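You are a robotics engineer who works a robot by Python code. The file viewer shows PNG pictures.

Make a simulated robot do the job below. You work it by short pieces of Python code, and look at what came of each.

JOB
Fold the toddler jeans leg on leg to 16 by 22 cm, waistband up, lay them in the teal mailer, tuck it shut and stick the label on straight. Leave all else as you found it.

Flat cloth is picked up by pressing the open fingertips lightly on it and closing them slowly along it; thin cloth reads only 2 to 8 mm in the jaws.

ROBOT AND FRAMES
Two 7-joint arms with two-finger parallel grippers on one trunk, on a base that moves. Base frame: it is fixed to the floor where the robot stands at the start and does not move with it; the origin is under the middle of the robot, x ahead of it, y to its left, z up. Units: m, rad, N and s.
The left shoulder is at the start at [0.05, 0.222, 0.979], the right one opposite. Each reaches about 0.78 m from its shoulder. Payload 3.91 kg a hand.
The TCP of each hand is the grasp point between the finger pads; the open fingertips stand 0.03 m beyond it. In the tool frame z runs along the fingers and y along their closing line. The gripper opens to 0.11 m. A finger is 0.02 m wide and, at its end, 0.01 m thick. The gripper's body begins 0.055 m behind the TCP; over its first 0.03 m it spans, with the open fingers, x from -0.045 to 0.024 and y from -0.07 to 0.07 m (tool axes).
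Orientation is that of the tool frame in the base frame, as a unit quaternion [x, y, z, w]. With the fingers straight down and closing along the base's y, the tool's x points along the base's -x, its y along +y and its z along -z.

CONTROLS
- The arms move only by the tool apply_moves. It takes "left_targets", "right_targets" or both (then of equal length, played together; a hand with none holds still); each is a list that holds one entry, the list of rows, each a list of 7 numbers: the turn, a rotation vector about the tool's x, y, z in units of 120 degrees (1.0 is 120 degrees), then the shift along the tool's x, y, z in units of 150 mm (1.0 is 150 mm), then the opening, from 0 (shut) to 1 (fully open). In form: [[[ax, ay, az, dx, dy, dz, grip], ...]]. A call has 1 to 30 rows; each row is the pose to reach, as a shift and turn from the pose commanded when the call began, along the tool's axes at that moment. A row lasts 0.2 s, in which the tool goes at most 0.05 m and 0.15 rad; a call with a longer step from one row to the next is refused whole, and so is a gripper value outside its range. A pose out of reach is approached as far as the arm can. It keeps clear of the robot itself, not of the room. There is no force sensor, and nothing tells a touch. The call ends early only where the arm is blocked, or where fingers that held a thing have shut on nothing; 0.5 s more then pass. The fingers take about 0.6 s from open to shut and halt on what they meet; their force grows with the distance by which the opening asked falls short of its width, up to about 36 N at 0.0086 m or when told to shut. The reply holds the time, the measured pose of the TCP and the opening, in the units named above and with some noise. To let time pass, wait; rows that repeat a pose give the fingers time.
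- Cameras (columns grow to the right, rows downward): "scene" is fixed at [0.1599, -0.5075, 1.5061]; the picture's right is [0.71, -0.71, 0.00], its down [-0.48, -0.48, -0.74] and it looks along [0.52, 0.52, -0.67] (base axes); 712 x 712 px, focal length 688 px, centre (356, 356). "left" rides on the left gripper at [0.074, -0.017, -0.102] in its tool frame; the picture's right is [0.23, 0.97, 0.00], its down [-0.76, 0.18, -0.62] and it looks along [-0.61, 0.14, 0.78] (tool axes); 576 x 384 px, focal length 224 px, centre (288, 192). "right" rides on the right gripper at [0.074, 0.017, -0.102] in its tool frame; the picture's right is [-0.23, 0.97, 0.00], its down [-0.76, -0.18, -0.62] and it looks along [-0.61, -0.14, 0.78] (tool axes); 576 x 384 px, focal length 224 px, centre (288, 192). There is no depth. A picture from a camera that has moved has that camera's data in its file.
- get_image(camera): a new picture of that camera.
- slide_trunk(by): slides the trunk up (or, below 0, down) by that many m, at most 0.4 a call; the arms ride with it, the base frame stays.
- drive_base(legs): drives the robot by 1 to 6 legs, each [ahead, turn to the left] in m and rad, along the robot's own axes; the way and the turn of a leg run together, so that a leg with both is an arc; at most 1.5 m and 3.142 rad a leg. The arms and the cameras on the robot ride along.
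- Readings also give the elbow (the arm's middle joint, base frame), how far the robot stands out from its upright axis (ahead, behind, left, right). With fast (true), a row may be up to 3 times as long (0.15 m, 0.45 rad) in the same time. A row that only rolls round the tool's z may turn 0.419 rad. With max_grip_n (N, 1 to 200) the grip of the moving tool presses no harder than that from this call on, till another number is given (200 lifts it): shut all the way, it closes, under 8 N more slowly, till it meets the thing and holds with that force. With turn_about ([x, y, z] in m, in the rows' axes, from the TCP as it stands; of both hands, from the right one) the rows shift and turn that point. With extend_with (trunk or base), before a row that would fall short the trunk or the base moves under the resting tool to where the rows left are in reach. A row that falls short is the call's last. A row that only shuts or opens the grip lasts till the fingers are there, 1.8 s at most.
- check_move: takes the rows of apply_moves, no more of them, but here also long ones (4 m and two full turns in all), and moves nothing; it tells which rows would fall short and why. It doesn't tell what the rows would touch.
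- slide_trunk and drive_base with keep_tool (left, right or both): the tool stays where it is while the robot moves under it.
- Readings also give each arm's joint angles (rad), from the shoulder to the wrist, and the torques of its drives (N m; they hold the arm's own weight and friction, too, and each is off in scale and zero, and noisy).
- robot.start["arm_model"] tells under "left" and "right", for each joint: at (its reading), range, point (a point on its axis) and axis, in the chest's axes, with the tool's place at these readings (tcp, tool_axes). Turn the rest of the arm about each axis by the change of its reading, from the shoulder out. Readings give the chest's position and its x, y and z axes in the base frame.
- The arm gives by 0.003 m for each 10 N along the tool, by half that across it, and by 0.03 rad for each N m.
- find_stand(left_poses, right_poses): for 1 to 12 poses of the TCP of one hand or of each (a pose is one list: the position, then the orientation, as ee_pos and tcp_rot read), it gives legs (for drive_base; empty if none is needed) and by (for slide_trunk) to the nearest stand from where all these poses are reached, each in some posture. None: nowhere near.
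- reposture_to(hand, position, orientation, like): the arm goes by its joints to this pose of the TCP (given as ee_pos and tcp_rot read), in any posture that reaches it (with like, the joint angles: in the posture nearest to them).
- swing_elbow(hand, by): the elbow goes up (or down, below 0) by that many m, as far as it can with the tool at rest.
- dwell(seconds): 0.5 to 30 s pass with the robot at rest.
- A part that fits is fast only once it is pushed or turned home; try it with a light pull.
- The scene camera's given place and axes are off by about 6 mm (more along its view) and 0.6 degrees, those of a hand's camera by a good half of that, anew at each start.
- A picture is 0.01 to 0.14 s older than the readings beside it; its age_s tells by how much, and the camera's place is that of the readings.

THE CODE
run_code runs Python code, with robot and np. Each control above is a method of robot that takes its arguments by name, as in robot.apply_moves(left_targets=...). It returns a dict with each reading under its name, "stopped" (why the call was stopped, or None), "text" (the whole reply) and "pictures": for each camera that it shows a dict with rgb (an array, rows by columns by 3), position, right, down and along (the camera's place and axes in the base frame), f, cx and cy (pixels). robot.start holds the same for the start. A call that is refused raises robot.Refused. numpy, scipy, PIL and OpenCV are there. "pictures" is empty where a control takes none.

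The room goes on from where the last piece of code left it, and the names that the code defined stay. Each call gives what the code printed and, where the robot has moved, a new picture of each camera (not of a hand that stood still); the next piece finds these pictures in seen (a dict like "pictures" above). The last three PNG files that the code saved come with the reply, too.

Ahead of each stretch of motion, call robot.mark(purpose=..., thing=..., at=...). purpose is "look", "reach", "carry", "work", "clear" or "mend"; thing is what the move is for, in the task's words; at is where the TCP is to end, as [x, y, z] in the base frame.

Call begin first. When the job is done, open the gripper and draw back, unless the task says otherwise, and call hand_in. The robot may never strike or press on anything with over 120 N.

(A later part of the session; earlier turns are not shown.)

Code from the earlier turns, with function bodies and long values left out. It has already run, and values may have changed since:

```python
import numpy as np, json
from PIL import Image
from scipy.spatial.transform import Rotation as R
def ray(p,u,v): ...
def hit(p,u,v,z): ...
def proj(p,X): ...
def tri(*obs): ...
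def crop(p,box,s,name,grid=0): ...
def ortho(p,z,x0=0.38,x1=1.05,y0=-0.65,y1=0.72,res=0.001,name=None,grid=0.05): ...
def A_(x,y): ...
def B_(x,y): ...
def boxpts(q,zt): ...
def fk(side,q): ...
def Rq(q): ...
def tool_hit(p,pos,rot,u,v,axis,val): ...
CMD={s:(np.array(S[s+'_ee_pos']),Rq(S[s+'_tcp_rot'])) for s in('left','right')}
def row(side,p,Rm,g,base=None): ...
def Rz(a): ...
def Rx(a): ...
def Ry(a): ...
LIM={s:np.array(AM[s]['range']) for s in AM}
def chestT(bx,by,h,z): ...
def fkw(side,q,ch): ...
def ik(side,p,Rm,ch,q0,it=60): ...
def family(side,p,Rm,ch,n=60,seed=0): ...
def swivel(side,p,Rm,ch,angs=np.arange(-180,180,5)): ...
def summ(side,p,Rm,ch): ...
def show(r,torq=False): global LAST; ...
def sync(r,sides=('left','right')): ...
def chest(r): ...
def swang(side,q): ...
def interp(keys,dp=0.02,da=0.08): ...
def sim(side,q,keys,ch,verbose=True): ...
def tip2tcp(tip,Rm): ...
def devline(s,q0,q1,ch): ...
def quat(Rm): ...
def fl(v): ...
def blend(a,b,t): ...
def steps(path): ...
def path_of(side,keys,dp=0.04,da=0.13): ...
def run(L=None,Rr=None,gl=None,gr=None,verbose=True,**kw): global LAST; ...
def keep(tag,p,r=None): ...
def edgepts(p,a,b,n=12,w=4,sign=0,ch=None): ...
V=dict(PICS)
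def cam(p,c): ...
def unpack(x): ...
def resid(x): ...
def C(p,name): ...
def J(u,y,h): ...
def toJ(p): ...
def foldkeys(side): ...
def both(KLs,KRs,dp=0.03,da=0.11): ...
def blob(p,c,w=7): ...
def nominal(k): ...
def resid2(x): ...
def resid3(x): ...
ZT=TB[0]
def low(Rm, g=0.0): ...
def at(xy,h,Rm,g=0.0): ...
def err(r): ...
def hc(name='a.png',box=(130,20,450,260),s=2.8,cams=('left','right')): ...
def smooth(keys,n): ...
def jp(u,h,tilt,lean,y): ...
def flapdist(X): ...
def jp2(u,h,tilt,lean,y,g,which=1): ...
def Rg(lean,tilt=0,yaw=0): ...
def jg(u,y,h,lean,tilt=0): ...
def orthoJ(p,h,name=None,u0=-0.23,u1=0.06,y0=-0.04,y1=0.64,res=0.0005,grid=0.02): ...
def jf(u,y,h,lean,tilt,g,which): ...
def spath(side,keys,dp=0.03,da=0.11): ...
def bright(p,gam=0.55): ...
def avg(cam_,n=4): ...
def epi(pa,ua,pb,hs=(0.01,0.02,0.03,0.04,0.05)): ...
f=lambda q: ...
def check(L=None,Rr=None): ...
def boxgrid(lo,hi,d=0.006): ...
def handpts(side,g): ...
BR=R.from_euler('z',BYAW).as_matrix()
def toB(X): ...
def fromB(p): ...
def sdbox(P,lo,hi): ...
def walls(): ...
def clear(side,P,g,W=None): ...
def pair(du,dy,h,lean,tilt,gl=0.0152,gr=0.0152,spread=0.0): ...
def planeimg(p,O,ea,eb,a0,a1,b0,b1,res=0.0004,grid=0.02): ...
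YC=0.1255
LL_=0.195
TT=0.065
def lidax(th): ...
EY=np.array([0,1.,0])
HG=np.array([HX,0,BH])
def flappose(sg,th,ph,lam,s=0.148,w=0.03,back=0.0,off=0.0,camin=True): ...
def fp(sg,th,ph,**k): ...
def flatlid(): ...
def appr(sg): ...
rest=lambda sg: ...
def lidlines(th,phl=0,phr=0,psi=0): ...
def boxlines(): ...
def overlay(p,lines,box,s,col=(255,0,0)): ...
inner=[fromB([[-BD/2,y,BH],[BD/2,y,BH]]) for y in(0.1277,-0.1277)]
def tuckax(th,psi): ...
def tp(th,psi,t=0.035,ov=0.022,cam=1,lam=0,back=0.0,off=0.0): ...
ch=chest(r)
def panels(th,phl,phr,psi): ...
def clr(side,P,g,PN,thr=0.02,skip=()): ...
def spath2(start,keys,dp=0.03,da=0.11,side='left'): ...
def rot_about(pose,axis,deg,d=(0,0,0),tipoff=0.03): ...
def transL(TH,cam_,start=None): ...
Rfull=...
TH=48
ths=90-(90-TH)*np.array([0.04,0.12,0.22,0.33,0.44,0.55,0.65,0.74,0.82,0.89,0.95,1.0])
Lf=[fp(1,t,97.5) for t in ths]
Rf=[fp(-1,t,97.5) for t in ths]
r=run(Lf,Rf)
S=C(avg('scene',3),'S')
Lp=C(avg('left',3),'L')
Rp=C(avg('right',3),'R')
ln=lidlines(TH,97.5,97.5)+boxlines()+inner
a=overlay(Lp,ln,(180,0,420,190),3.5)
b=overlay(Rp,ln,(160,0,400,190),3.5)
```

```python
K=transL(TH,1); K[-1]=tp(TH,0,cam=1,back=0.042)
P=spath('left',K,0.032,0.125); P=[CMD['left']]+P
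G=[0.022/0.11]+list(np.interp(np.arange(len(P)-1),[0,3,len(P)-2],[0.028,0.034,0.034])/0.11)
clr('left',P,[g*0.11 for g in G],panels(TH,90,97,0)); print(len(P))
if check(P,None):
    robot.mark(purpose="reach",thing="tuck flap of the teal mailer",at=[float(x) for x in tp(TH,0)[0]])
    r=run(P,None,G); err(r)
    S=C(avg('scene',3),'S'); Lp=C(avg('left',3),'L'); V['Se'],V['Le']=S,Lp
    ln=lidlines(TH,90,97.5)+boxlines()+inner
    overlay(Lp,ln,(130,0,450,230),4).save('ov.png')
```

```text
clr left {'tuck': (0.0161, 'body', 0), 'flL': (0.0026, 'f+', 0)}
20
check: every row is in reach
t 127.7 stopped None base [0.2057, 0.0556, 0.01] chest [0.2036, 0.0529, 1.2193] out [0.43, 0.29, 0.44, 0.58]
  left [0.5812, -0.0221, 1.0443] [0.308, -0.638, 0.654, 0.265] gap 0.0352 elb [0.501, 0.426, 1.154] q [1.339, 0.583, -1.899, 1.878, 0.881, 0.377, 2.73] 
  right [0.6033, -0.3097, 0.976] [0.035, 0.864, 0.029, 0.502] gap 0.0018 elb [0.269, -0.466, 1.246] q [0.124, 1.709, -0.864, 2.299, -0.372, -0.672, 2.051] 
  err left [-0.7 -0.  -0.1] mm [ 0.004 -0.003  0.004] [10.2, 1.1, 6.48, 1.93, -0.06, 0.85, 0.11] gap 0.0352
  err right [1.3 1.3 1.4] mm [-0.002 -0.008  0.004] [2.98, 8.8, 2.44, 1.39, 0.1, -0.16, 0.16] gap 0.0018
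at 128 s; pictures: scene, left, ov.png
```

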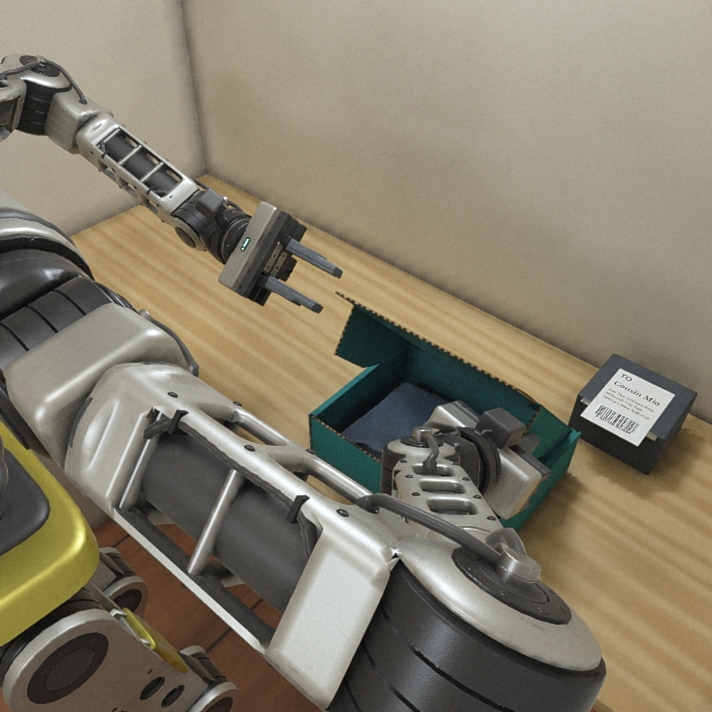

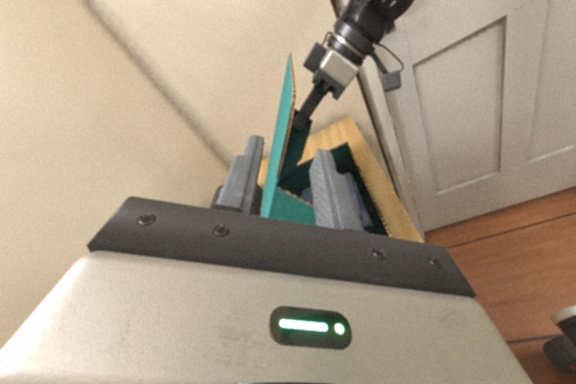

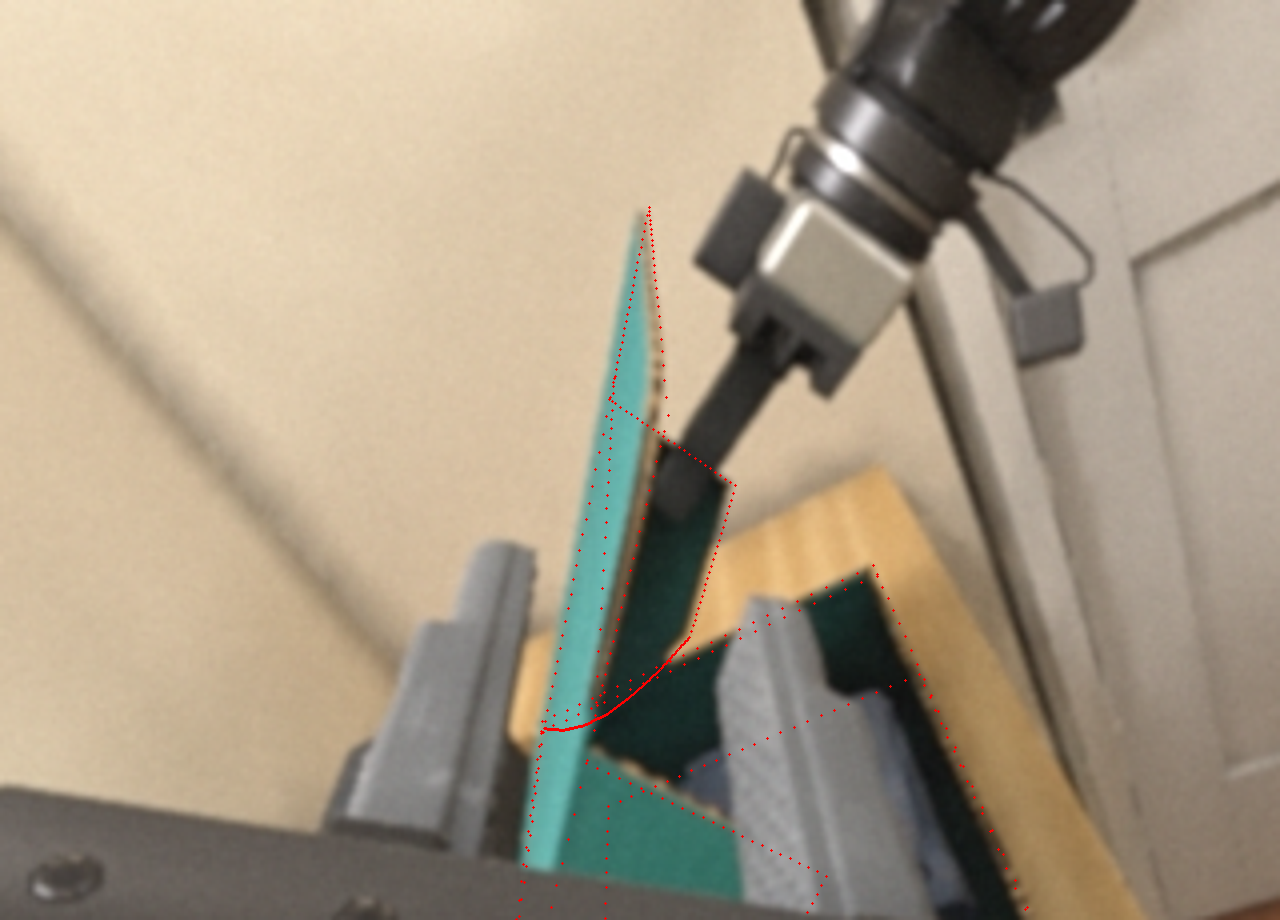

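```python
def toolR(yaw,pitch,camdown=True):
    a=np.radians(yaw); b=np.radians(pitch)
    z=np.array([np.cos(b)*np.cos(a),np.cos(b)*np.sin(a),-np.sin(b)]); x=np.array([-np.sin(b)*np.cos(a),-np.sin(b)*np.sin(a),-np.cos(b)])
    if not camdown: x=-x
    return BR@np.c_[x,np.cross(z,x),z]
RP=toolR(35,28)
# rounded fingertip points (shut jaws)
TIP=np.array([[0.006*sx+0.004*sx*np.sin(a),yy,0.026+0.004*np.cos(a)] for sx in(1,-1) for a in np.linspace(0,np.pi/2,6) for yy in(-0.0095,0.0095)])
def rp(th,psi,t=0.03,y=-0.08,gap=0.0,Rm=None):
    Rm=RP if Rm is None else Rm
    u,n=lidax(th); et,en=tuckax(th,psi); X=HG+u*LL_+et*t+EY*y-en*(0.0015+gap)
    T=TIP@(BR.T@Rm).T; d=T@en; w=np.exp((d-d.max())/0.0005); c=(T*w[:,None]).sum(0)/w.sum()
    return fromB(X-c),Rm
u,n=lidax(TH)
a=rot_about(fp(-1,TH,97.5,back=0.036),[0,0,1],14)
ready=(fromB([-0.135,-0.105,0.165])-RP[:,2]*0.03,RP)
m=blend(a,ready,0.5); m=(m[0]+BR@[0,-0.012,0],m[1])
KR=[a,m,ready]
PR=spath('right',KR); print(len(PR)); clr('right',PR,0.028,panels(TH,90,90,0))
fold=[(TH-(TH-31)*k,88*k) for k in np.linspace(0,1,13)]
clr('right',[ready]*13,0.0,[panels(t,90,90,p) for t,p in fold],0.03)
clr('left',[tp(t,p,off=-0.001) for t,p in fold],0.003,[panels(t,90,90,p) for t,p in fold],0.03,skip=('tuck',))
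push=[(31,88),(27,100),(22,110),(19,111),(16,107)]
clr('right',[rp(*k) for k in push],0.0,[panels(t,90,90,p) for t,p in push],0.03)
sim('right',r['right_joint angles'],[CMD['right']]+KR+[rp(*k) for k in push],ch)
check(None,PR+[rp(*k) for k in push])
```

```text
7
 clr right {'tuck': (0.0194, 'body', 0), 'flR': (0.0057, 'f-', 0)}
 clr right {'tuck': (0.0079, 'f-', 8)}
 clr left {'lid': (0.0235, 'f+', 11), 'flL': (-0.001, 'f+', 12)}
 clr right {'front': (0.0075, 'f-', 4), 'lid': (0.0128, 'f-', 0), 'tuck': (-0.0014, 'f-', 2)}
    [ 0.572 -0.318  0.993] q [ 0.32  1.91 -1.13  2.29 -0.97 -0.39  2.56] sw 101 elb [ 0.241 -0.456  1.299] ely -0.464 -0.456 
    [ 0.536 -0.33   0.985] q [ 0.33  1.97 -1.29  2.25 -1.62 -0.45  2.96] sw 100 elb [ 0.232 -0.451  1.313] ely -0.455 -0.451 ERR 0.016
    [ 0.499 -0.318  0.978] q [ 0.33  1.99 -1.42  2.26 -1.91 -0.57  2.96] sw 95 elb [ 0.229 -0.45   1.316] ely -0.451 -0.450 ERR 0.031
    [ 0.543 -0.28   0.97 ] q [ 0.33  1.85 -1.24  2.24 -1.82 -0.36  2.96] sw 97 elb [ 0.245 -0.461  1.281] ely -0.461 -0.452 ERR 0.029
    [ 0.538 -0.284  0.942] q [ 0.33  1.78 -1.3   2.17 -1.88 -0.4   2.96] sw 94 elb [ 0.25  -0.464  1.261] ely -0.464 -0.462 ERR 0.017
    [ 0.539 -0.284  0.923] q [ 0.33  1.72 -1.33  2.12 -1.9  -0.41  2.96] sw 93 elb [ 0.255 -0.466  1.245] ely -0.466 -0.465 ERR 0.016
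    [ 0.537 -0.284  0.914] q [ 0.33  1.7  -1.35  2.09 -1.92 -0.42  2.96] sw 92 elb [ 0.257 -0.467  1.237] ely -0.467 -0.466 ERR 0.015
    [ 0.534 -0.285  0.904] q [ 0.33  1.68 -1.37  2.06 -1.94 -0.44  2.96] sw 92 elb [ 0.259 -0.467  1.231] ely -0.467 -0.467 ERR 0.014
check: every row is in reach
at 128 s; pictures: scene
```

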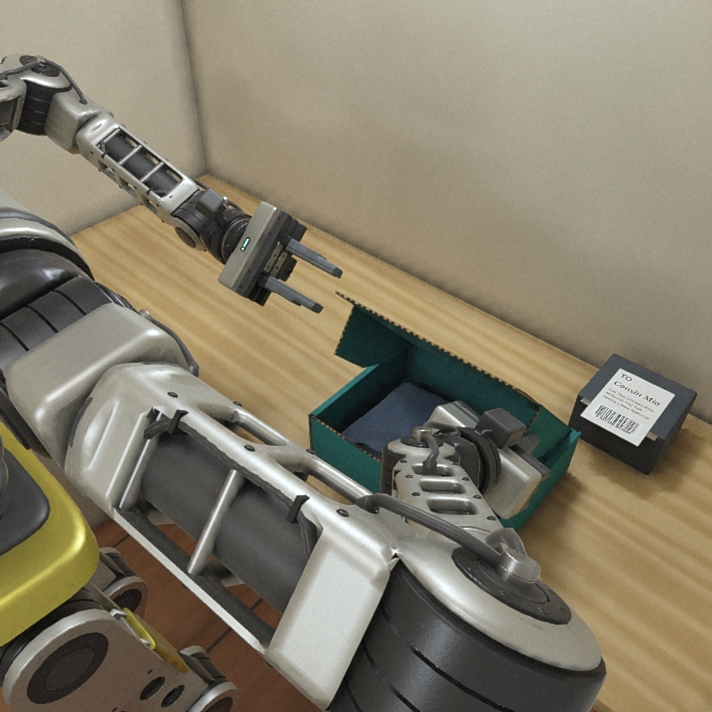

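```python
def toolR2(yaw,pitch,roll): return toolR(yaw,pitch)@Rz(roll)
for roll in(-75,75):
    Rm=toolR2(35,28,roll); print(roll,'cam dir',(BR.T@Rm[:,0]).round(2))
for roll in(-75,):
  for yaw,pitch in((35,28),(45,20),(40,35)):
    RP=toolR2(yaw,pitch,roll)
    a=rot_about(fp(-1,TH,97.5,back=0.036),[0,0,1],10)
    ready=(fromB([-0.142,-0.11,0.165])-RP[:,2]*0.03,RP)
    m=blend(a,ready,0.4); m=(m[0]+BR@[-0.012,-0.018,-0.004],m[1])
    KR=[a,m,ready]; print('---',yaw,pitch,roll)
    PR=spath('right',KR); print(len(PR)); clr('right',PR,0.028,panels(TH,90,90,0),0.03)
    clr('right',[ready]*13,0.0,[panels(t,90,90,p) for t,p in fold],0.03)
    clr('right',[rp(*k) for k in push],0.0,[panels(t,90,90,p) for t,p in push],0.03)
    sim('right',r['right_joint angles'],[CMD['right']]+KR+[rp(*push[0]),rp(*push[-1])],ch)
S=V['Se']; crop(S,(565,345,705,485),7,'lab_s.png',10); crop(V['Rb'],(110,5,275,130),7,'lab_r.png',10)
```

```text
-75 cam dir [ 0.45 -0.86 -0.23]
75 cam dir [-0.65  0.72 -0.23]
--- 35 28 -75
17
 clr right {'tuck': (0.028, 'body', 0), 'flR': (0.0055, 'f-', 0)}
 clr right {'tuck': (0.0132, 'f-', 8)}
 clr right {'front': (0.0062, 'f+', 4), 'lid': (0.0137, 'f-', 0), 'tuck': (-0.0014, 'f-', 0)}
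    [ 0.571 -0.316  0.993] q [ 0.25  1.91 -1.07  2.33 -0.8  -0.48  2.44] sw 102 elb [ 0.248 -0.456  1.301] ely -0.464 -0.456 
    [ 0.529 -0.338  0.983] q [ 0.25  1.98 -1.31  2.2  -1.7  -0.62  2.56] sw 99 elb [ 0.239 -0.45   1.316] ely -0.455 -0.450 
    [ 0.492 -0.323  0.978] q [ 0.19  2.02 -1.31  2.14 -2.24 -0.69  2.07] sw 101 elb [ 0.242 -0.446  1.329] ely -0.450 -0.446 
    [ 0.545 -0.283  0.969] q [ 0.24  1.86 -1.14  2.15 -2.18 -0.42  2.06] sw 100 elb [ 0.251 -0.46   1.286] ely -0.460 -0.448 
    [ 0.534 -0.284  0.905] q [ 0.22  1.68 -1.25  2.02 -2.15 -0.46  1.9 ] sw 93 elb [ 0.262 -0.467  1.234] ely -0.467 -0.461 
--- 45 20 -75
18
 clr right {'tuck': (0.0279, 'body', 0), 'flR': (0.0055, 'f-', 0)}
 clr right {'tuck': (0.0127, 'f-', 8)}
 clr right {'front': (0.0052, 'f+', 4), 'lid': (0.0094, 'f-', 0), 'tuck': (-0.0013, 'f-', 1)}
    [ 0.571 -0.316  0.993] q [ 0.25  1.91 -1.07  2.33 -0.8  -0.48  2.44] sw 102 elb [ 0.248 -0.456  1.301] ely -0.464 -0.456 
    [ 0.53  -0.339  0.981] q [ 0.24  1.93 -1.34  2.13 -1.83 -0.73  2.64] sw 97 elb [ 0.242 -0.455  1.303] ely -0.456 -0.455 
    [ 0.495 -0.328  0.974] q [ 0.19  1.91 -1.3   1.94 -2.49 -0.91  2.21] sw 99 elb [ 0.249 -0.456  1.298] ely -0.457 -0.455 
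    [ 0.547 -0.287  0.97 ] q [ 0.21  1.78 -1.12  1.98 -2.54 -0.67  2.31] sw 97 elb [ 0.258 -0.464  1.264] ely -0.464 -0.457 
    [ 0.535 -0.289  0.9  ] q [ 0.17  1.6  -1.19  1.81 -2.55 -0.71  2.2 ] sw 91 elb [ 0.268 -0.467  1.209] ely -0.467 -0.465 
--- 40 35 -75
18
 clr right {'tuck': (0.0279, 'body', 0), 'flR': (0.0056, 'f-', 0)}
 clr right {'tuck': (0.0119, 'f-', 8)}
 clr right {'front': (0.0074, 'f+', 4), 'lid': (0.0145, 'f-', 3), 'tuck': (-0.0014, 'f-', 0)}
    [ 0.571 -0.316  0.993] q [ 0.25  1.91 -1.07  2.33 -0.8  -0.48  2.44] sw 102 elb [ 0.248 -0.456  1.301] ely -0.464 -0.456 
    [ 0.53  -0.338  0.984] q [ 0.26  1.99 -1.28  2.18 -1.82 -0.57  2.68] sw 101 elb [ 0.238 -0.449  1.321] ely -0.455 -0.449 
    [ 0.495 -0.324  0.981] q [ 0.15  2.07 -1.19  2.13 -2.45 -0.59  2.29] sw 109 elb [ 0.247 -0.439  1.345] ely -0.448 -0.439 
    [ 0.54  -0.285  0.962] q [ 0.1   1.9  -0.98  2.14 -2.47 -0.35  2.35] sw 105 elb [ 0.262 -0.456  1.299] ely -0.456 -0.442 
    [ 0.535 -0.285  0.908] q [ 0.09  1.73 -1.04  2.03 -2.48 -0.33  2.23] sw 96 elb [ 0.266 -0.466  1.248] ely -0.466 -0.458
at 128 s; pictures: lab_s.png, lab_r.png
```

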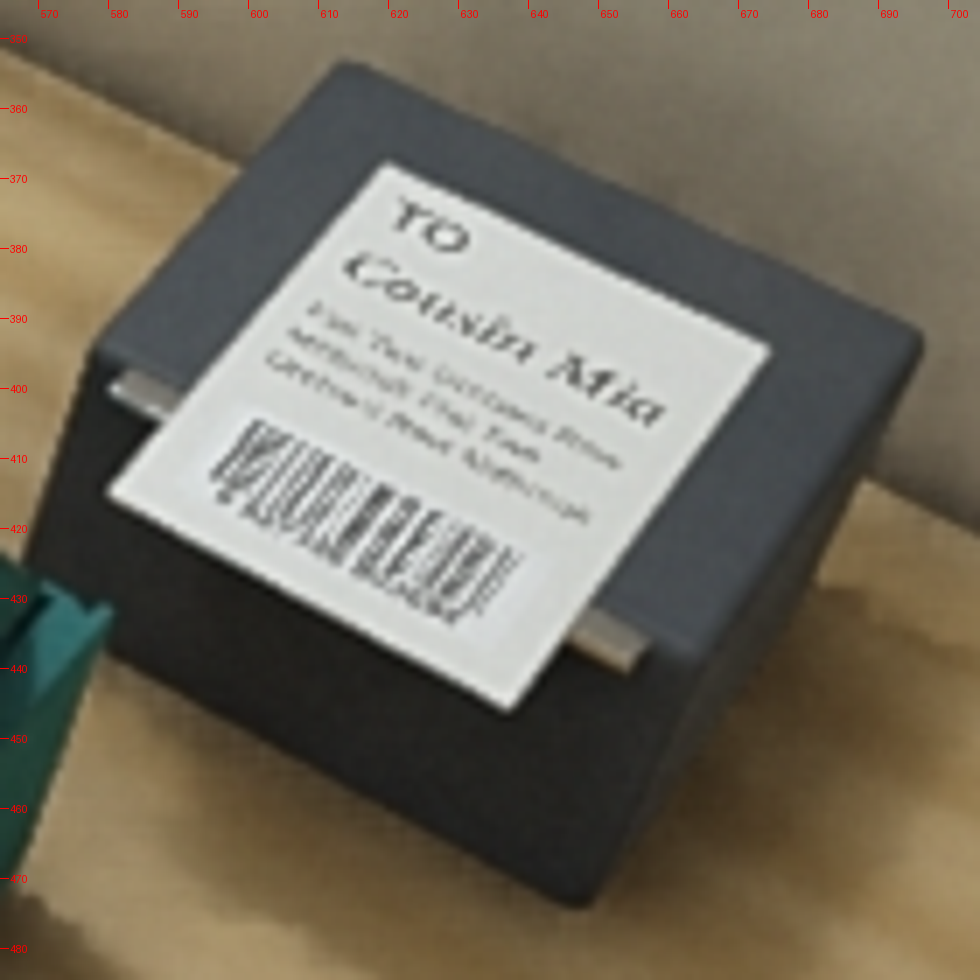

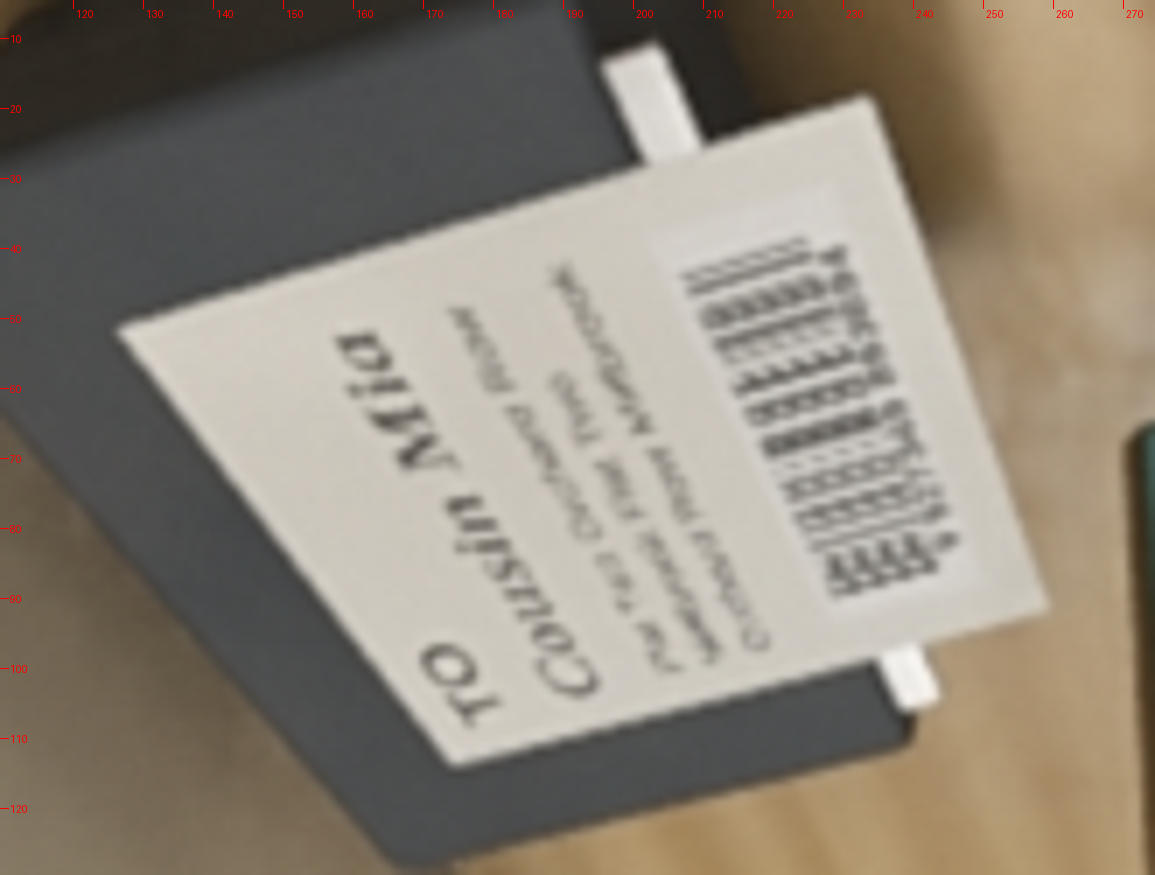

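```python
Sx,Ra,Rb,Rd=V['Se'],V['Ra'],V['Rb'],V['Rd']
obs={'bl':[(Sx,619.7,367.9),(Rb,174.6,114.9),(Ra,186.7,102.5)],
'br':[(Sx,675.4,394.7),(Rb,126.3,52.0),(Ra,147.8,45.2),(Rd,262,118)],
'fr':[(Sx,637.9,447.0),(Rb,234.1,18.3),(Ra,241.5,16.2),(Rd,236.3,106.6)],
'fl':[(Sx,580.0,415.3),(Rb,260.1,91.9),(Ra,263,81.7)],
'barL':[(Sx,581.4,400),(Rb,241.7,105.6)],'barR':[(Sx,656.4,439),(Rb,200,12.4)],
'dbl':[(Sx,614,353.1),(Ra,179.5,116.5)],'dbr':[(Sx,697.4,392.9),(Ra,114.3,30)],'dfl':[(Sx,578.1,395.3),(Ra,246,98.5)],'dfr':[(Sx,664.3,439.3),(Ra,204.5,2)]}
LB={}
for k,o in obs.items():
    X,e=tri(*o); LB[k]=X; print(k,X.round(4),'box',toB(X).round(4),np.round(e,4))
print('bottom fr',hit(Sx,648.3,475.3,ZT).round(4))
for a_,b_ in(('fl','fr'),('bl','br'),('fl','bl'),('fr','br'),('barL','barR')):
    d=LB[b_]-LB[a_]; print(a_,b_,np.linalg.norm(d).round(4),np.degrees(np.arctan2(d[1],d[0])).round(2))
```

```text
bl [ 0.8983 -0.2941  0.8761] box [ 0.2432 -0.1208  0.0774] [0.0004 0.0002 0.0003]
br [ 0.9022 -0.3717  0.8773] box [ 0.2423 -0.1986  0.0786] [0.0002 0.0005 0.0006 0.0008]
fr [ 0.7885 -0.3793  0.8748] box [ 0.1284 -0.1991  0.0761] [0.0011 0.0007 0.0009 0.0005]
fl [ 0.7837 -0.3026  0.875 ] box [ 0.1282 -0.1223  0.0763] [0.0002 0.0001 0.0003]
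barL [ 0.8114 -0.2883  0.8727] box [ 0.1568 -0.1097  0.074 ] [0.0006 0.0006]
barR [ 0.8172 -0.3889  0.874 ] box [ 0.1564 -0.2105  0.0753] [0.0011 0.0011]
dbl [ 0.9225 -0.2726  0.8738] box [ 0.2686 -0.1008  0.0751] [0.0002 0.0002]
dbr [ 0.9294 -0.3903  0.8743] box [ 0.2683 -0.2187  0.0756] [0.0001 0.0001]
dfl [ 0.8144 -0.2815  0.8735] box [ 0.1602 -0.1032  0.0748] [0. 0.]
dfr [ 0.8221 -0.397   0.8753] box [ 0.1608 -0.2189  0.0765] [0.0003 0.0003]
bottom fr [ 0.8279 -0.3973  0.7987]
fl fr 0.0768 -86.41
bl br 0.0778 -87.14
fl bl 0.1149 4.27
fr br 0.1139 3.79
barL barR 0.1009 -86.72
at 128 s; pictures: none, as the robot has not moved
```

```python
OFF=-0.001
P=[tp(TH,0,back=b,off=OFF) for b in(0.028,0.013,0.003,0,0,0)]
G=list(np.array([0.032,0.028,0.02,0.012,0.001,0.001])/0.11)
r=run(P,None,G); err(r)
RP=toolR2(35,28,-75)
a=rot_about(fp(-1,TH,97.5,back=0.036),[0,0,1],10)
ready=(fromB([-0.142,-0.11,0.165])-RP[:,2]*0.03,RP)
m=blend(a,ready,0.4); m=(m[0]+BR@[-0.012,-0.018,-0.004],m[1]); KR=[a,m,ready]
PR=[CMD['right']]+spath('right',KR,0.032,0.125)
GRr=list(np.interp(np.arange(len(PR)),[0,1,5,9,len(PR)-1],[0.02,0.028,0.028,0.014,0.0])/0.11)
print(len(PR)); print([toB(p+Rm[:,2]*0.03).round(3).tolist() for p,Rm in PR])
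```

```text
t 129.3 stopped None base [0.2057, 0.0556, 0.01] chest [0.2037, 0.0529, 1.2193] out [0.44, 0.29, 0.4, 0.58]
  left [0.5854, -0.0639, 1.0447] [0.307, -0.637, 0.655, 0.265] gap 0.0018 elb [0.513, 0.393, 1.136] q [1.281, 0.459, -1.822, 1.799, 0.922, 0.311, 2.688] 
  right [0.6032, -0.3097, 0.9758] [0.035, 0.864, 0.029, 0.502] gap 0.0019 elb [0.269, -0.466, 1.246] q [0.124, 1.709, -0.866, 2.3, -0.374, -0.674, 2.054] 
  err left [ 0.2  0.  -0.3] mm [ 0.001 -0.004  0.004] [9.65, 0.48, 6.59, 2.53, -0.03, 0.66, 0.05] gap 0.0018
  err right [1.2 1.3 1.2] mm [-0.002 -0.008  0.004] [3.44, 8.77, 2.53, 1.54, -0.06, -0.2, 0.18] gap 0.0019
16
[[-0.028, -0.121, 0.161], [-0.052, -0.119, 0.177], [-0.066, -0.121, 0.179], [-0.076, -0.124, 0.178], [-0.084, -0.128, 0.176], [-0.091, -0.131, 0.174], [-0.097, -0.133, 0.172], [-0.103, -0.133, 0.171], [-0.109, -0.132, 0.17], [-0.115, -0.13, 0.17], [-0.12, -0.128, 0.169], [-0.126, -0.126, 0.168], [-0.131, -0.123, 0.167], [-0.135, -0.12, 0.166], [-0.139, -0.115, 0.166], [-0.142, -0.11, 0.165]]
at 129 s; pictures: scene, left
```

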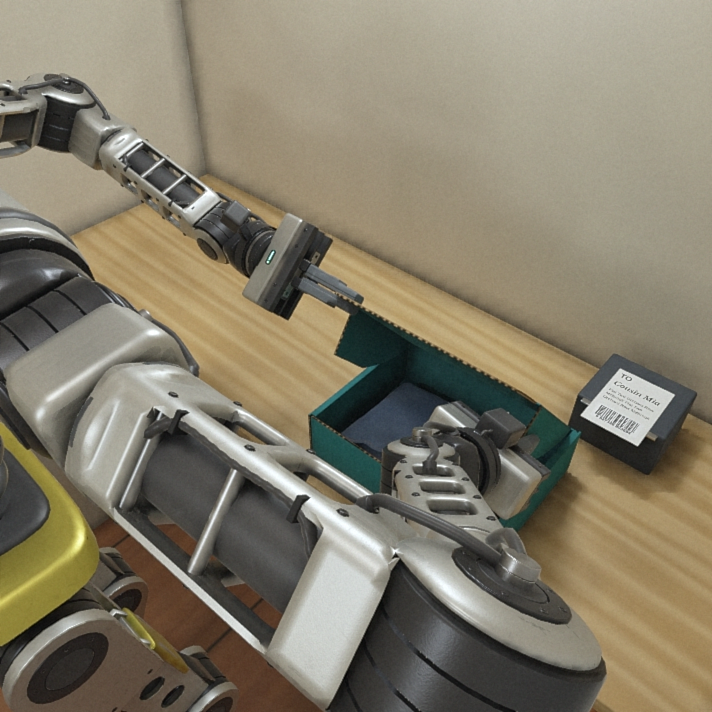

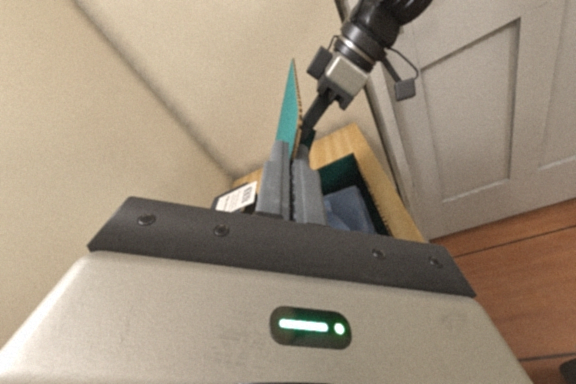

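```python
ks=np.array([0.03,0.09,0.17,0.26,0.35,0.44,0.53,0.62,0.71,0.80,0.88,0.95,1.0])
st=[(TH,0)]*9+[(TH-(TH-31)*k,80*k) for k in ks]
PL=[tp(t,p,off=OFF) for t,p in st]; n_=len(PL)
PR2=PR+[PR[-1]]*(n_-len(PR)); G2=GRr+[0]*(n_-len(PR))
PN=[panels(t,90,90,p) for t,p in st]
clr('right',PR2,[g*0.11 for g in G2],PN,0.03); clr('left',PL,0.003,PN,0.03,skip=('tuck',)); print(n_,steps(PL),steps(PR2))
if check(PL,PR2):
    robot.mark(purpose="work",thing="tuck flap of the teal mailer",at=[float(x) for x in PL[-1][0]])
    r=run(PL,PR2,None,G2); err(r)
    S=C(avg('scene',3),'S'); Lp=C(avg('left',3),'L'); Rp=C(avg('right',3),'R'); V['Sf'],V['Lf'],V['Rf']=S,Lp,Rp
    ln=lidlines(31,90,90,80)+boxlines()
    a=overlay(Lp,ln,(130,0,450,230),2.7); b=overlay(Rp,ln,(130,0,450,230),2.7)
    Image.fromarray(np.hstack([np.array(a),np.array(b)])).save('ov.png')
```

```text
clr right {'lid': (0.0222, 'f+', 0), 'tuck': (0.0116, 'f-', 17), 'flR': (0.0016, 'f-', 0)}
 clr left {'lid': (0.0235, 'f+', 20), 'flL': (0.0027, 'f+', 21)}
22 (np.float64(0.010439885705822044), 0.15236724369910504) (np.float64(0.028879050695061362), 0.13687992469588336)
check: every row is in reach
Traceback (most recent call last):
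  File "code96", line 10, in <module>
    r=run(PL,PR2,None,G2); err(r)
  File "code20", line 15, in run
    r=robot.apply_moves(**a,**kw)
Refused: row 13 steps farther than a row can; nothing moved
at 130 s; pictures: scene
```

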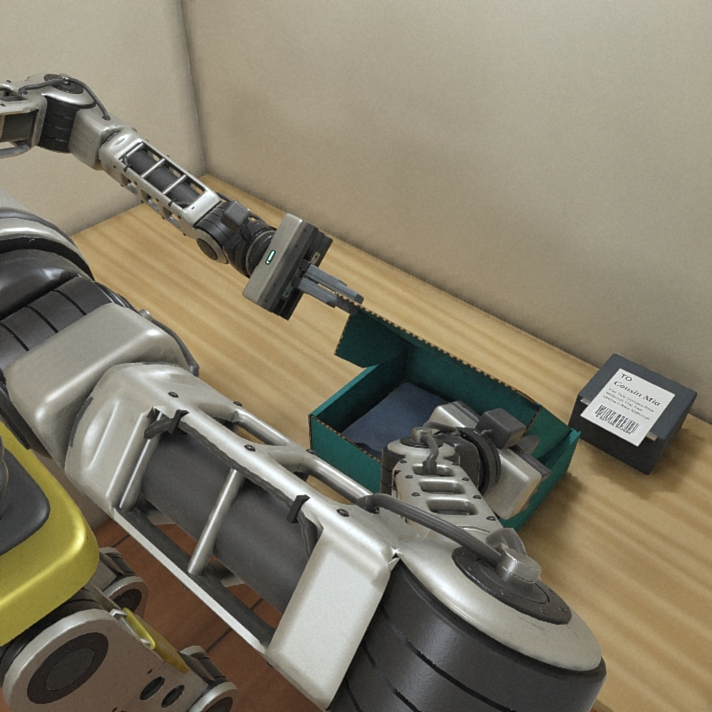

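```python
ks=np.array([0.03,0.09,0.17,0.25,0.33,0.41,0.49,0.57,0.65,0.73,0.81,0.89,0.955,1.0])
st=[(TH,0)]*9+[(TH-(TH-31)*k,80*k) for k in ks]
PL=[tp(t,p,off=OFF) for t,p in st]; n_=len(PL)
PR2=PR+[PR[-1]]*(n_-len(PR)); G2=GRr+[0]*(n_-len(PR))
print(n_,steps(PL),steps(PR2))
r=run(PL,PR2,None,G2); err(r)
S=C(avg('scene',3),'S'); Lp=C(avg('left',3),'L'); Rp=C(avg('right',3),'R'); V['Sf'],V['Lf'],V['Rf']=S,Lp,Rp
ln=lidlines(31,90,90,80)+boxlines()
a=overlay(Lp,ln,(130,0,450,230),2.7); b=overlay(Rp,ln,(130,0,450,230),2.7)
Image.fromarray(np.hstack([np.array(a),np.array(b)])).save('ov.png')
```

```text
23 (np.float64(0.009339754944251396), 0.13543754995476026) (np.float64(0.028879050695061362), 0.13687992469588336)
t 134.9 stopped None base [0.2057, 0.0556, 0.01] chest [0.2039, 0.0527, 1.22] out [0.4, 0.29, 0.39, 0.56]
  left [0.5472, -0.0662, 0.9475] [0.272, 0.654, -0.634, 0.31] gap 0.0018 elb [0.451, 0.388, 1.029] q [0.812, 0.445, -1.58, 1.677, 0.136, 0.302, 1.403] 
  right [0.493, -0.3232, 0.9782] [0.718, -0.47, 0.163, -0.487] gap 0.0 elb [0.235, -0.447, 1.327] q [0.258, 2.012, -1.347, 2.136, -2.279, -0.654, 2.091] 
  err left [-0.4  0.  -0.6] mm [ 0.003  0.007 -0.   ] [9.0, -0.82, 5.42, 3.68, -0.14, 0.76, -0.2] gap 0.0018
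  err right [0.5 0.1 0.4] mm [-0.006 -0.    -0.001] [2.67, 10.24, 2.7, 0.8, 0.11, -0.79, 0.08] gap 0.0
at 135 s; pictures: scene, right, left, ov.png
```

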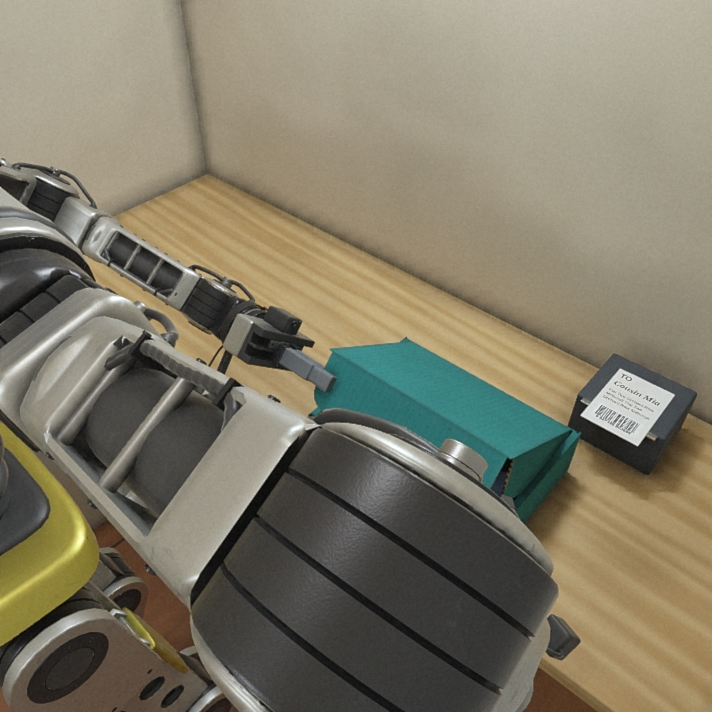

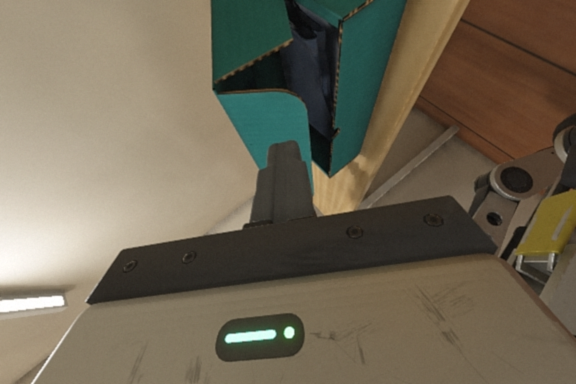

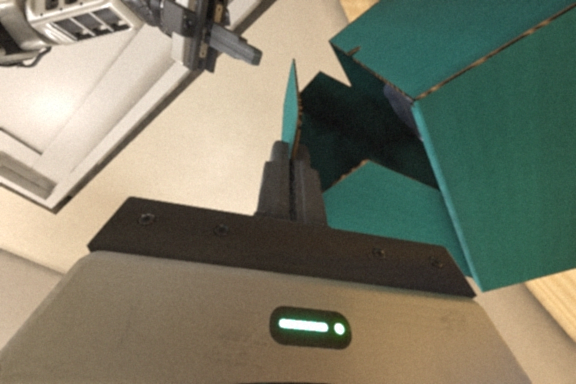

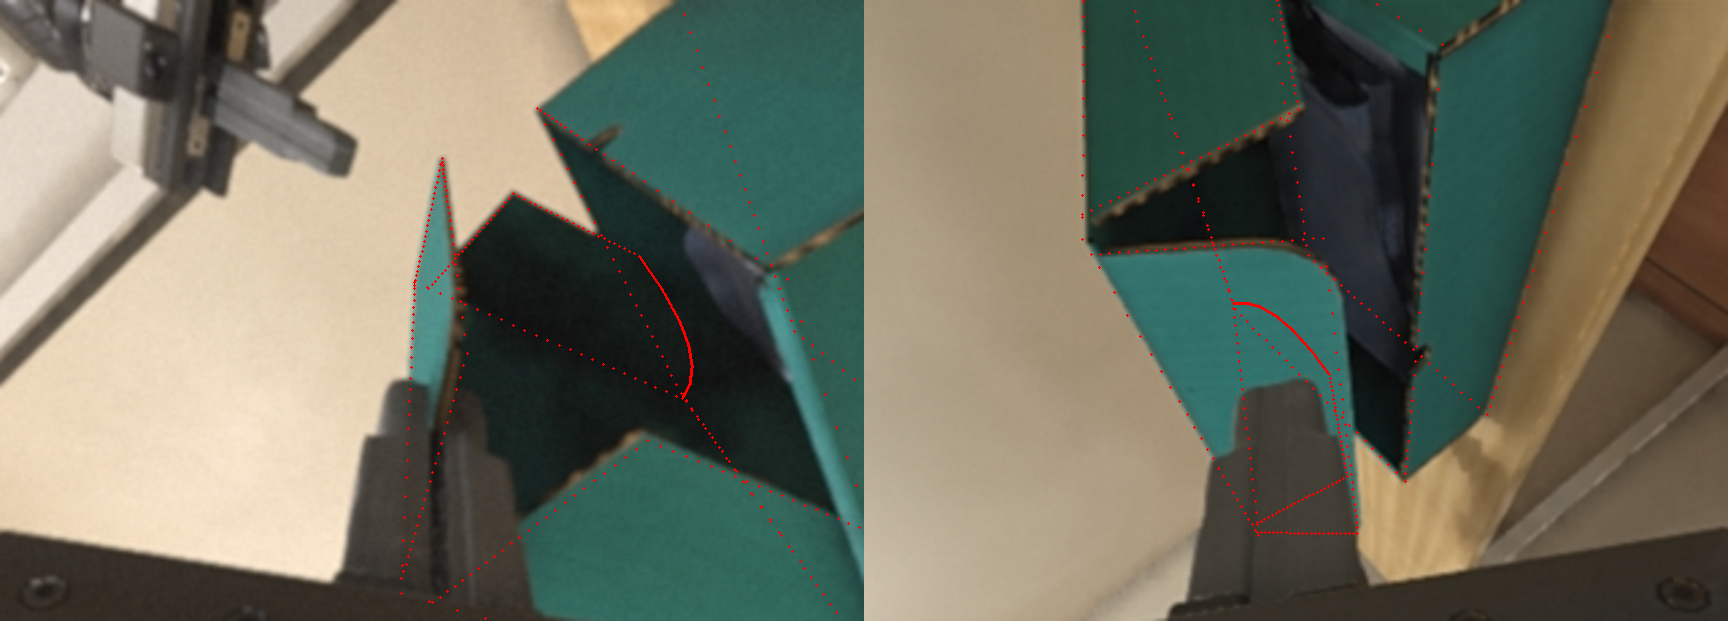

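```python
def cp(th,psi,t=0.038,d=0.038,y=-0.01,back=0.0,lean=0.0):
    u,n=lidax(th); et,en=tuckax(th,psi); Cr=HG+u*LL_+EY*y
    A=Cr+et*t-en*0.0015; B=Cr-u*d-n*0.0015
    e=(B-A)/np.linalg.norm(B-A); z=np.cross(e,EY); z*=np.sign(z@(A-Cr))
    x=-EY; l=np.radians(lean); z,x=z*np.cos(l)+EY*np.sin(l), x*np.cos(l)+z*np.sin(l)
    tip=(A+B)/2
    return (fromB(tip-z*(0.03+back)),BR@np.c_[x,np.cross(z,x),z]),float(np.linalg.norm(B-A))
seq=[(31,83),(29,92),(26,101),(22.5,109),(20,111),(15.5,107)]
for k in seq:
    (p,Rm),g=cp(*k); print(k,toB(p).round(3),(BR.T@Rm[:,2]).round(2),round(g,4))
top=cp(31,83,back=0.04)[0]
m=blend(CMD['right'],top,0.55); m=(m[0]+BR@[-0.012,0,0.018],m[1])
KR=[m,top,cp(31,83,back=0.012)[0],cp(31,83)[0]]
PR=spath('right',KR,0.03,0.12); G=list(np.interp(np.arange(len(PR)),[0,5,len(PR)-3,len(PR)-1],[0.015,0.075,0.072,0.066]))
print(len(PR)); clr('right',PR,G,panels(31,90,90,82),0.03)
clr('right',[cp(*k)[0] for k in seq],[cp(*k)[1] for k in seq],[panels(k[0],90,90,k[1]) for k in seq],0.03)
sim('right',r['right_joint angles'],[CMD['right']]+KR+[cp(*k)[0] for k in seq[2::1]],ch)
check(None,PR+[cp(*k)[0] for k in seq])
T=[robot.get_image(camera='left') for _ in range(5)]; print(np.mean([t['left_joint torques'] for t in T],0).round(2))
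```

```text
(31, 83) [-0.07  -0.01   0.181] [ 0.18  0.   -0.98] 0.0589
(29, 92) [-0.074 -0.01   0.173] [ 0.29 -0.   -0.96] 0.055
(26, 101) [-0.078 -0.01   0.162] [ 0.41 -0.   -0.91] 0.0507
(22.5, 109) [-0.082 -0.01   0.149] [ 0.53 -0.   -0.85] 0.0466
(20, 111) [-0.085 -0.01   0.141] [ 0.58  0.   -0.81] 0.0455
(15.5, 107) [-0.09  -0.01   0.127] [ 0.62  0.   -0.79] 0.0476
11
 clr right {'lid': (0.0023, 'f-', 10), 'tuck': (0.0016, 'f+', 10)}
 clr right {'front': (0.0079, 'f+', 5), 'lid': (-0.0, 'f-', 4), 'tuck': (-0.0, 'f+', 5)}
    [ 0.524 -0.258  1.018] q [ 0.16  2.14 -0.67  2.48 -1.92  0.29  2.36] sw 122 elb [ 0.251 -0.427  1.368] ely -0.444 -0.427 
    [ 0.571 -0.203  1.019] q [-0.6   2.29  0.34  2.27 -1.5   0.82  2.6 ] sw 129 elb [ 0.388 -0.386  1.374] ely -0.439 -0.386 
    [ 0.576 -0.203  0.992] q [-0.71  2.33  0.34  2.24 -1.6   0.76  2.67] sw 131 elb [ 0.408 -0.38   1.365] ely -0.384 -0.380 
    [ 0.579 -0.203  0.98 ] q [-0.75  2.34  0.34  2.23 -1.64  0.73  2.7 ] sw 131 elb [ 0.416 -0.377  1.36 ] ely -0.378 -0.377 
    [ 0.571 -0.203  0.96 ] q [-1.02  2.    0.56  2.38 -2.27  0.94  2.96] sw 111 elb [ 0.381 -0.434  1.274] ely -0.434 -0.379 
    [ 0.567 -0.203  0.948] q [-1.11  1.86  0.58  2.43 -2.5   0.93  2.96] sw 104 elb [ 0.352 -0.45   1.246] ely -0.450 -0.440 ERR 0.011
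    [ 0.564 -0.203  0.94 ] q [-1.11  1.8   0.53  2.44 -2.62  0.88  2.96] sw 102 elb [ 0.336 -0.456  1.237] ely -0.456 -0.453 ERR 0.019
    [ 0.559 -0.204  0.926] q [-1.11  1.8   0.51  2.42 -2.62  0.85  2.96] sw 102 elb [ 0.336 -0.456  1.237] ely -0.456 -0.456 ERR 0.030
check: every row is in reach
Traceback (most recent call last):
  File "code98", line 20, in <module>
    T=[robot.get_image(camera='left') for _ in range(5)]; print(np.mean([t['left_joint torques'] for t in T],0).round(2))
                                                                         ~^^^^^^^^^^^^^^^^^^^^^^
KeyError: 'left_joint torques'
at 135 s; pictures: scene
```

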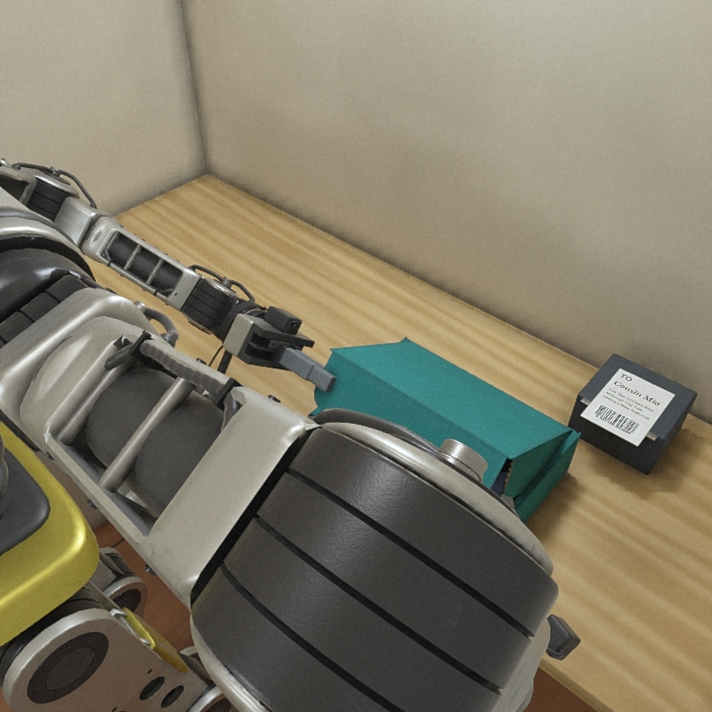

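```python
def margin(side,res):
    Q=np.array([x[0] for x in res]); M=np.minimum(Q-LIM[side][:,0],LIM[side][:,1]-Q); return M.min(0).round(2)
qnow=np.array(r['right_joint angles'])
sv=swivel('right',*CMD['right'],ch,np.arange(20,121,10))
for an,q,e in sv: print(an,q.round(2),e.round(3))
for y_,lean in((-0.01,20),(-0.05,0),(-0.05,20),(-0.07,15)):
    top=cp(31,83,back=0.04,y=y_,lean=lean)[0]
    m=blend(CMD['right'],top,0.55); m=(m[0]+BR@[-0.012,0,0.018],m[1])
    KR=[m,top,cp(31,83,y=y_,lean=lean)[0]]+[cp(*k,y=y_,lean=lean)[0] for k in (seq[2],seq[-1])]
    print('--',y_,lean); q,res=sim('right',qnow,[CMD['right']]+KR,ch); print('  margin',margin('right',res))
```

```text
20 [-0.91  0.62  0.84  2.14  1.91 -0.99 -2.46] [ 0.081 -0.356  1.066]
20 [-0.91  0.62  0.84  2.14 -1.23  0.99  0.69] [ 0.081 -0.356  1.066]
20 [ 2.23  2.52 -2.3   2.14  1.91 -0.99 -2.46] [ 0.081 -0.356  1.066]
20 [ 2.23  2.52 -2.3   2.14 -1.23  0.99  0.69] [ 0.081 -0.356  1.066]
30 [-1.06  0.72  0.84  2.14  2.04 -0.84 -2.53] [ 0.079 -0.379  1.102]
30 [-1.06  0.72  0.84  2.14 -1.1   0.84  0.61] [ 0.079 -0.379  1.102]
30 [ 2.08  2.42 -2.3   2.14  2.04 -0.84 -2.53] [ 0.079 -0.379  1.102]
30 [ 2.08  2.42 -2.3   2.14 -1.1   0.84  0.61] [ 0.079 -0.379  1.102]
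40 [ 1.92  2.32 -2.27  2.14  2.2  -0.71 -2.65] [ 0.083 -0.399  1.14 ]
40 [ 1.92  2.32 -2.27  2.14 -0.94  0.71  0.49] [ 0.083 -0.399  1.14 ]
50 [ 1.74  2.22 -2.22  2.14  2.42 -0.6  -2.82] [ 0.095 -0.417  1.177]
50 [ 1.74  2.22 -2.22  2.14 -0.72  0.6   0.32] [ 0.095 -0.417  1.177]
60 [ 1.53  2.14 -2.14  2.14 -0.43  0.51  0.07] [ 0.113 -0.431  1.214]
70 [ 1.27  2.07 -2.    2.14 -0.07  0.47 -0.25] [ 0.137 -0.441  1.248]
80 [ 0.95  2.02 -1.8   2.14 -2.83 -0.49  2.56] [ 0.166 -0.447  1.279]
80 [ 0.95  2.02 -1.8   2.14  0.31  0.49 -0.58] [ 0.166 -0.447  1.279]
90 [ 0.6   2.   -1.57  2.14 -2.51 -0.56  2.29] [ 0.2   -0.449  1.305]
90 [ 0.6   2.   -1.57  2.14  0.63  0.56 -0.85] [ 0.2   -0.449  1.305]
100 [ 0.24  2.02 -1.34  2.14 -2.27 -0.67  2.09] [ 0.237 -0.446  1.327]
100 [ 0.24  2.02 -1.34  2.14  0.87  0.67 -1.05] [ 0.237 -0.446  1.327]
110 [-0.07  2.07 -1.14  2.14 -2.09 -0.8   1.96] [ 0.276 -0.439  1.343]
110 [-0.07  2.07 -1.14  2.14  1.05  0.8  -1.18] [ 0.276 -0.439  1.343]
120 [ 2.81  1.    2.14  2.14 -1.95 -0.94  1.87] [ 0.317 -0.428  1.352]
120 [ 2.81  1.    2.14  2.14  1.19  0.94 -1.27] [ 0.317 -0.428  1.352]
120 [-0.34  2.14 -1.01  2.14 -1.95 -0.94  1.87] [ 0.317 -0.428  1.352]
120 [-0.34  2.14 -1.01  2.14  1.19  0.94 -1.27] [ 0.317 -0.428  1.352]
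-- -0.01 20
    [ 0.525 -0.271  1.016] q [-0.18  2.39 -0.67  2.33 -2.27 -0.32  2.77] sw 143 elb [ 0.31  -0.382  1.42 ] ely -0.444 -0.382 
    [ 0.574 -0.227  1.015] q [-0.47  2.53 -0.24  2.31 -1.97 -0.08  2.94] sw 151 elb [ 0.385 -0.342  1.424] ely -0.372 -0.342 ERR 0.045
    [ 0.58  -0.213  0.978] q [-0.64  2.53 -0.13  2.24 -1.94 -0.06  2.94] sw 151 elb [ 0.418 -0.34   1.401] ely -0.341 -0.340 ERR 0.041
    [ 0.572 -0.213  0.959] q [-0.62  2.21 -0.07  2.25 -2.09  0.13  2.79] sw 130 elb [ 0.377 -0.408  1.349] ely -0.408 -0.340 ERR 0.024
    [ 0.56  -0.214  0.924] q [-0.82  1.64  0.13  2.3  -2.63  0.38  2.77] sw 95 elb [ 0.29  -0.465  1.22 ] ely -0.465 -0.429 
  margin [0.33 0.03 1.26 0.18 0.24 1.4  0.06]
-- -0.05 0
    [ 0.525 -0.28   1.018] q [-0.03  2.33 -0.66  2.43 -2.02  0.02  2.49] sw 137 elb [ 0.279 -0.394  1.413] ely -0.444 -0.394 
    [ 0.574 -0.243  1.019] q [-0.45  2.54 -0.01  2.23 -1.21  0.49  2.3 ] sw 149 elb [ 0.383 -0.335  1.431] ely -0.387 -0.335 
    [ 0.581 -0.243  0.98 ] q [-0.61  2.55  0.02  2.19 -1.41  0.41  2.48] sw 149 elb [ 0.416 -0.334  1.408] ely -0.335 -0.334 
    [ 0.573 -0.243  0.96 ] q [-0.68  2.08  0.14  2.34 -2.26  0.7   2.95] sw 121 elb [ 0.367 -0.426  1.321] ely -0.426 -0.335 
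    [ 0.561 -0.244  0.926] q [-1.1   1.71  0.45  2.39 -2.74  0.84  2.98] sw 98 elb [ 0.313 -0.462  1.225] ely -0.462 -0.439 ERR 0.009
  margin [0.05 0.02 1.24 0.09 0.12 1.15 0.02]
-- -0.05 20
    [ 0.526 -0.293  1.016] q [-0.19  2.4  -0.72  2.27 -2.33 -0.4   2.8 ] sw 146 elb [ 0.313 -0.379  1.423] ely -0.444 -0.379 
    [ 0.576 -0.267  1.015] q [-0.47  2.54 -0.4   2.23 -2.12 -0.25  2.97] sw 155 elb [ 0.382 -0.344  1.425] ely -0.369 -0.344 ERR 0.050
    [ 0.582 -0.253  0.978] q [-0.62  2.54 -0.29  2.18 -2.07 -0.21  2.97] sw 154 elb [ 0.414 -0.341  1.404] ely -0.343 -0.341 ERR 0.046
    [ 0.575 -0.253  0.959] q [-0.59  2.35 -0.26  2.17 -2.11 -0.11  2.83] sw 142 elb [ 0.388 -0.384  1.378] ely -0.384 -0.342 ERR 0.029
    [ 0.563 -0.254  0.924] q [-0.21  1.72 -0.52  2.22 -2.51  0.2   2.67] sw 99 elb [ 0.283 -0.465  1.249] ely -0.465 -0.408 
  margin [0.52 0.03 1.26 0.24 0.35 1.39 0.03]
-- -0.07 15
    [ 0.527 -0.301  1.017] q [-0.18  2.42 -0.73  2.28 -2.3  -0.37  2.77] sw 147 elb [ 0.311 -0.375  1.427] ely -0.444 -0.375 
    [ 0.577 -0.281  1.017] q [-0.42  2.51 -0.37  2.27 -2.02 -0.06  2.88] sw 152 elb [ 0.372 -0.349  1.426] ely -0.365 -0.349 ERR 0.053
    [ 0.583 -0.27   0.979] q [-0.58  2.51 -0.27  2.2  -1.99 -0.06  2.88] sw 152 elb [ 0.405 -0.347  1.405] ely -0.349 -0.347 ERR 0.049
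    [ 0.575 -0.271  0.959] q [-0.54  2.32 -0.28  2.18 -2.07 -0.01  2.77] sw 140 elb [ 0.378 -0.389  1.379] ely -0.389 -0.347 ERR 0.031
    [ 0.564 -0.271  0.925] q [-0.09  1.73 -0.64  2.23 -2.63  0.28  2.78] sw 99 elb [ 0.278 -0.464  1.254] ely -0.464 -0.416 
  margin [0.55 0.05 1.25 0.23 0.23 1.39 0.12]
at 135 s; pictures: none, as the robot has not moved
```

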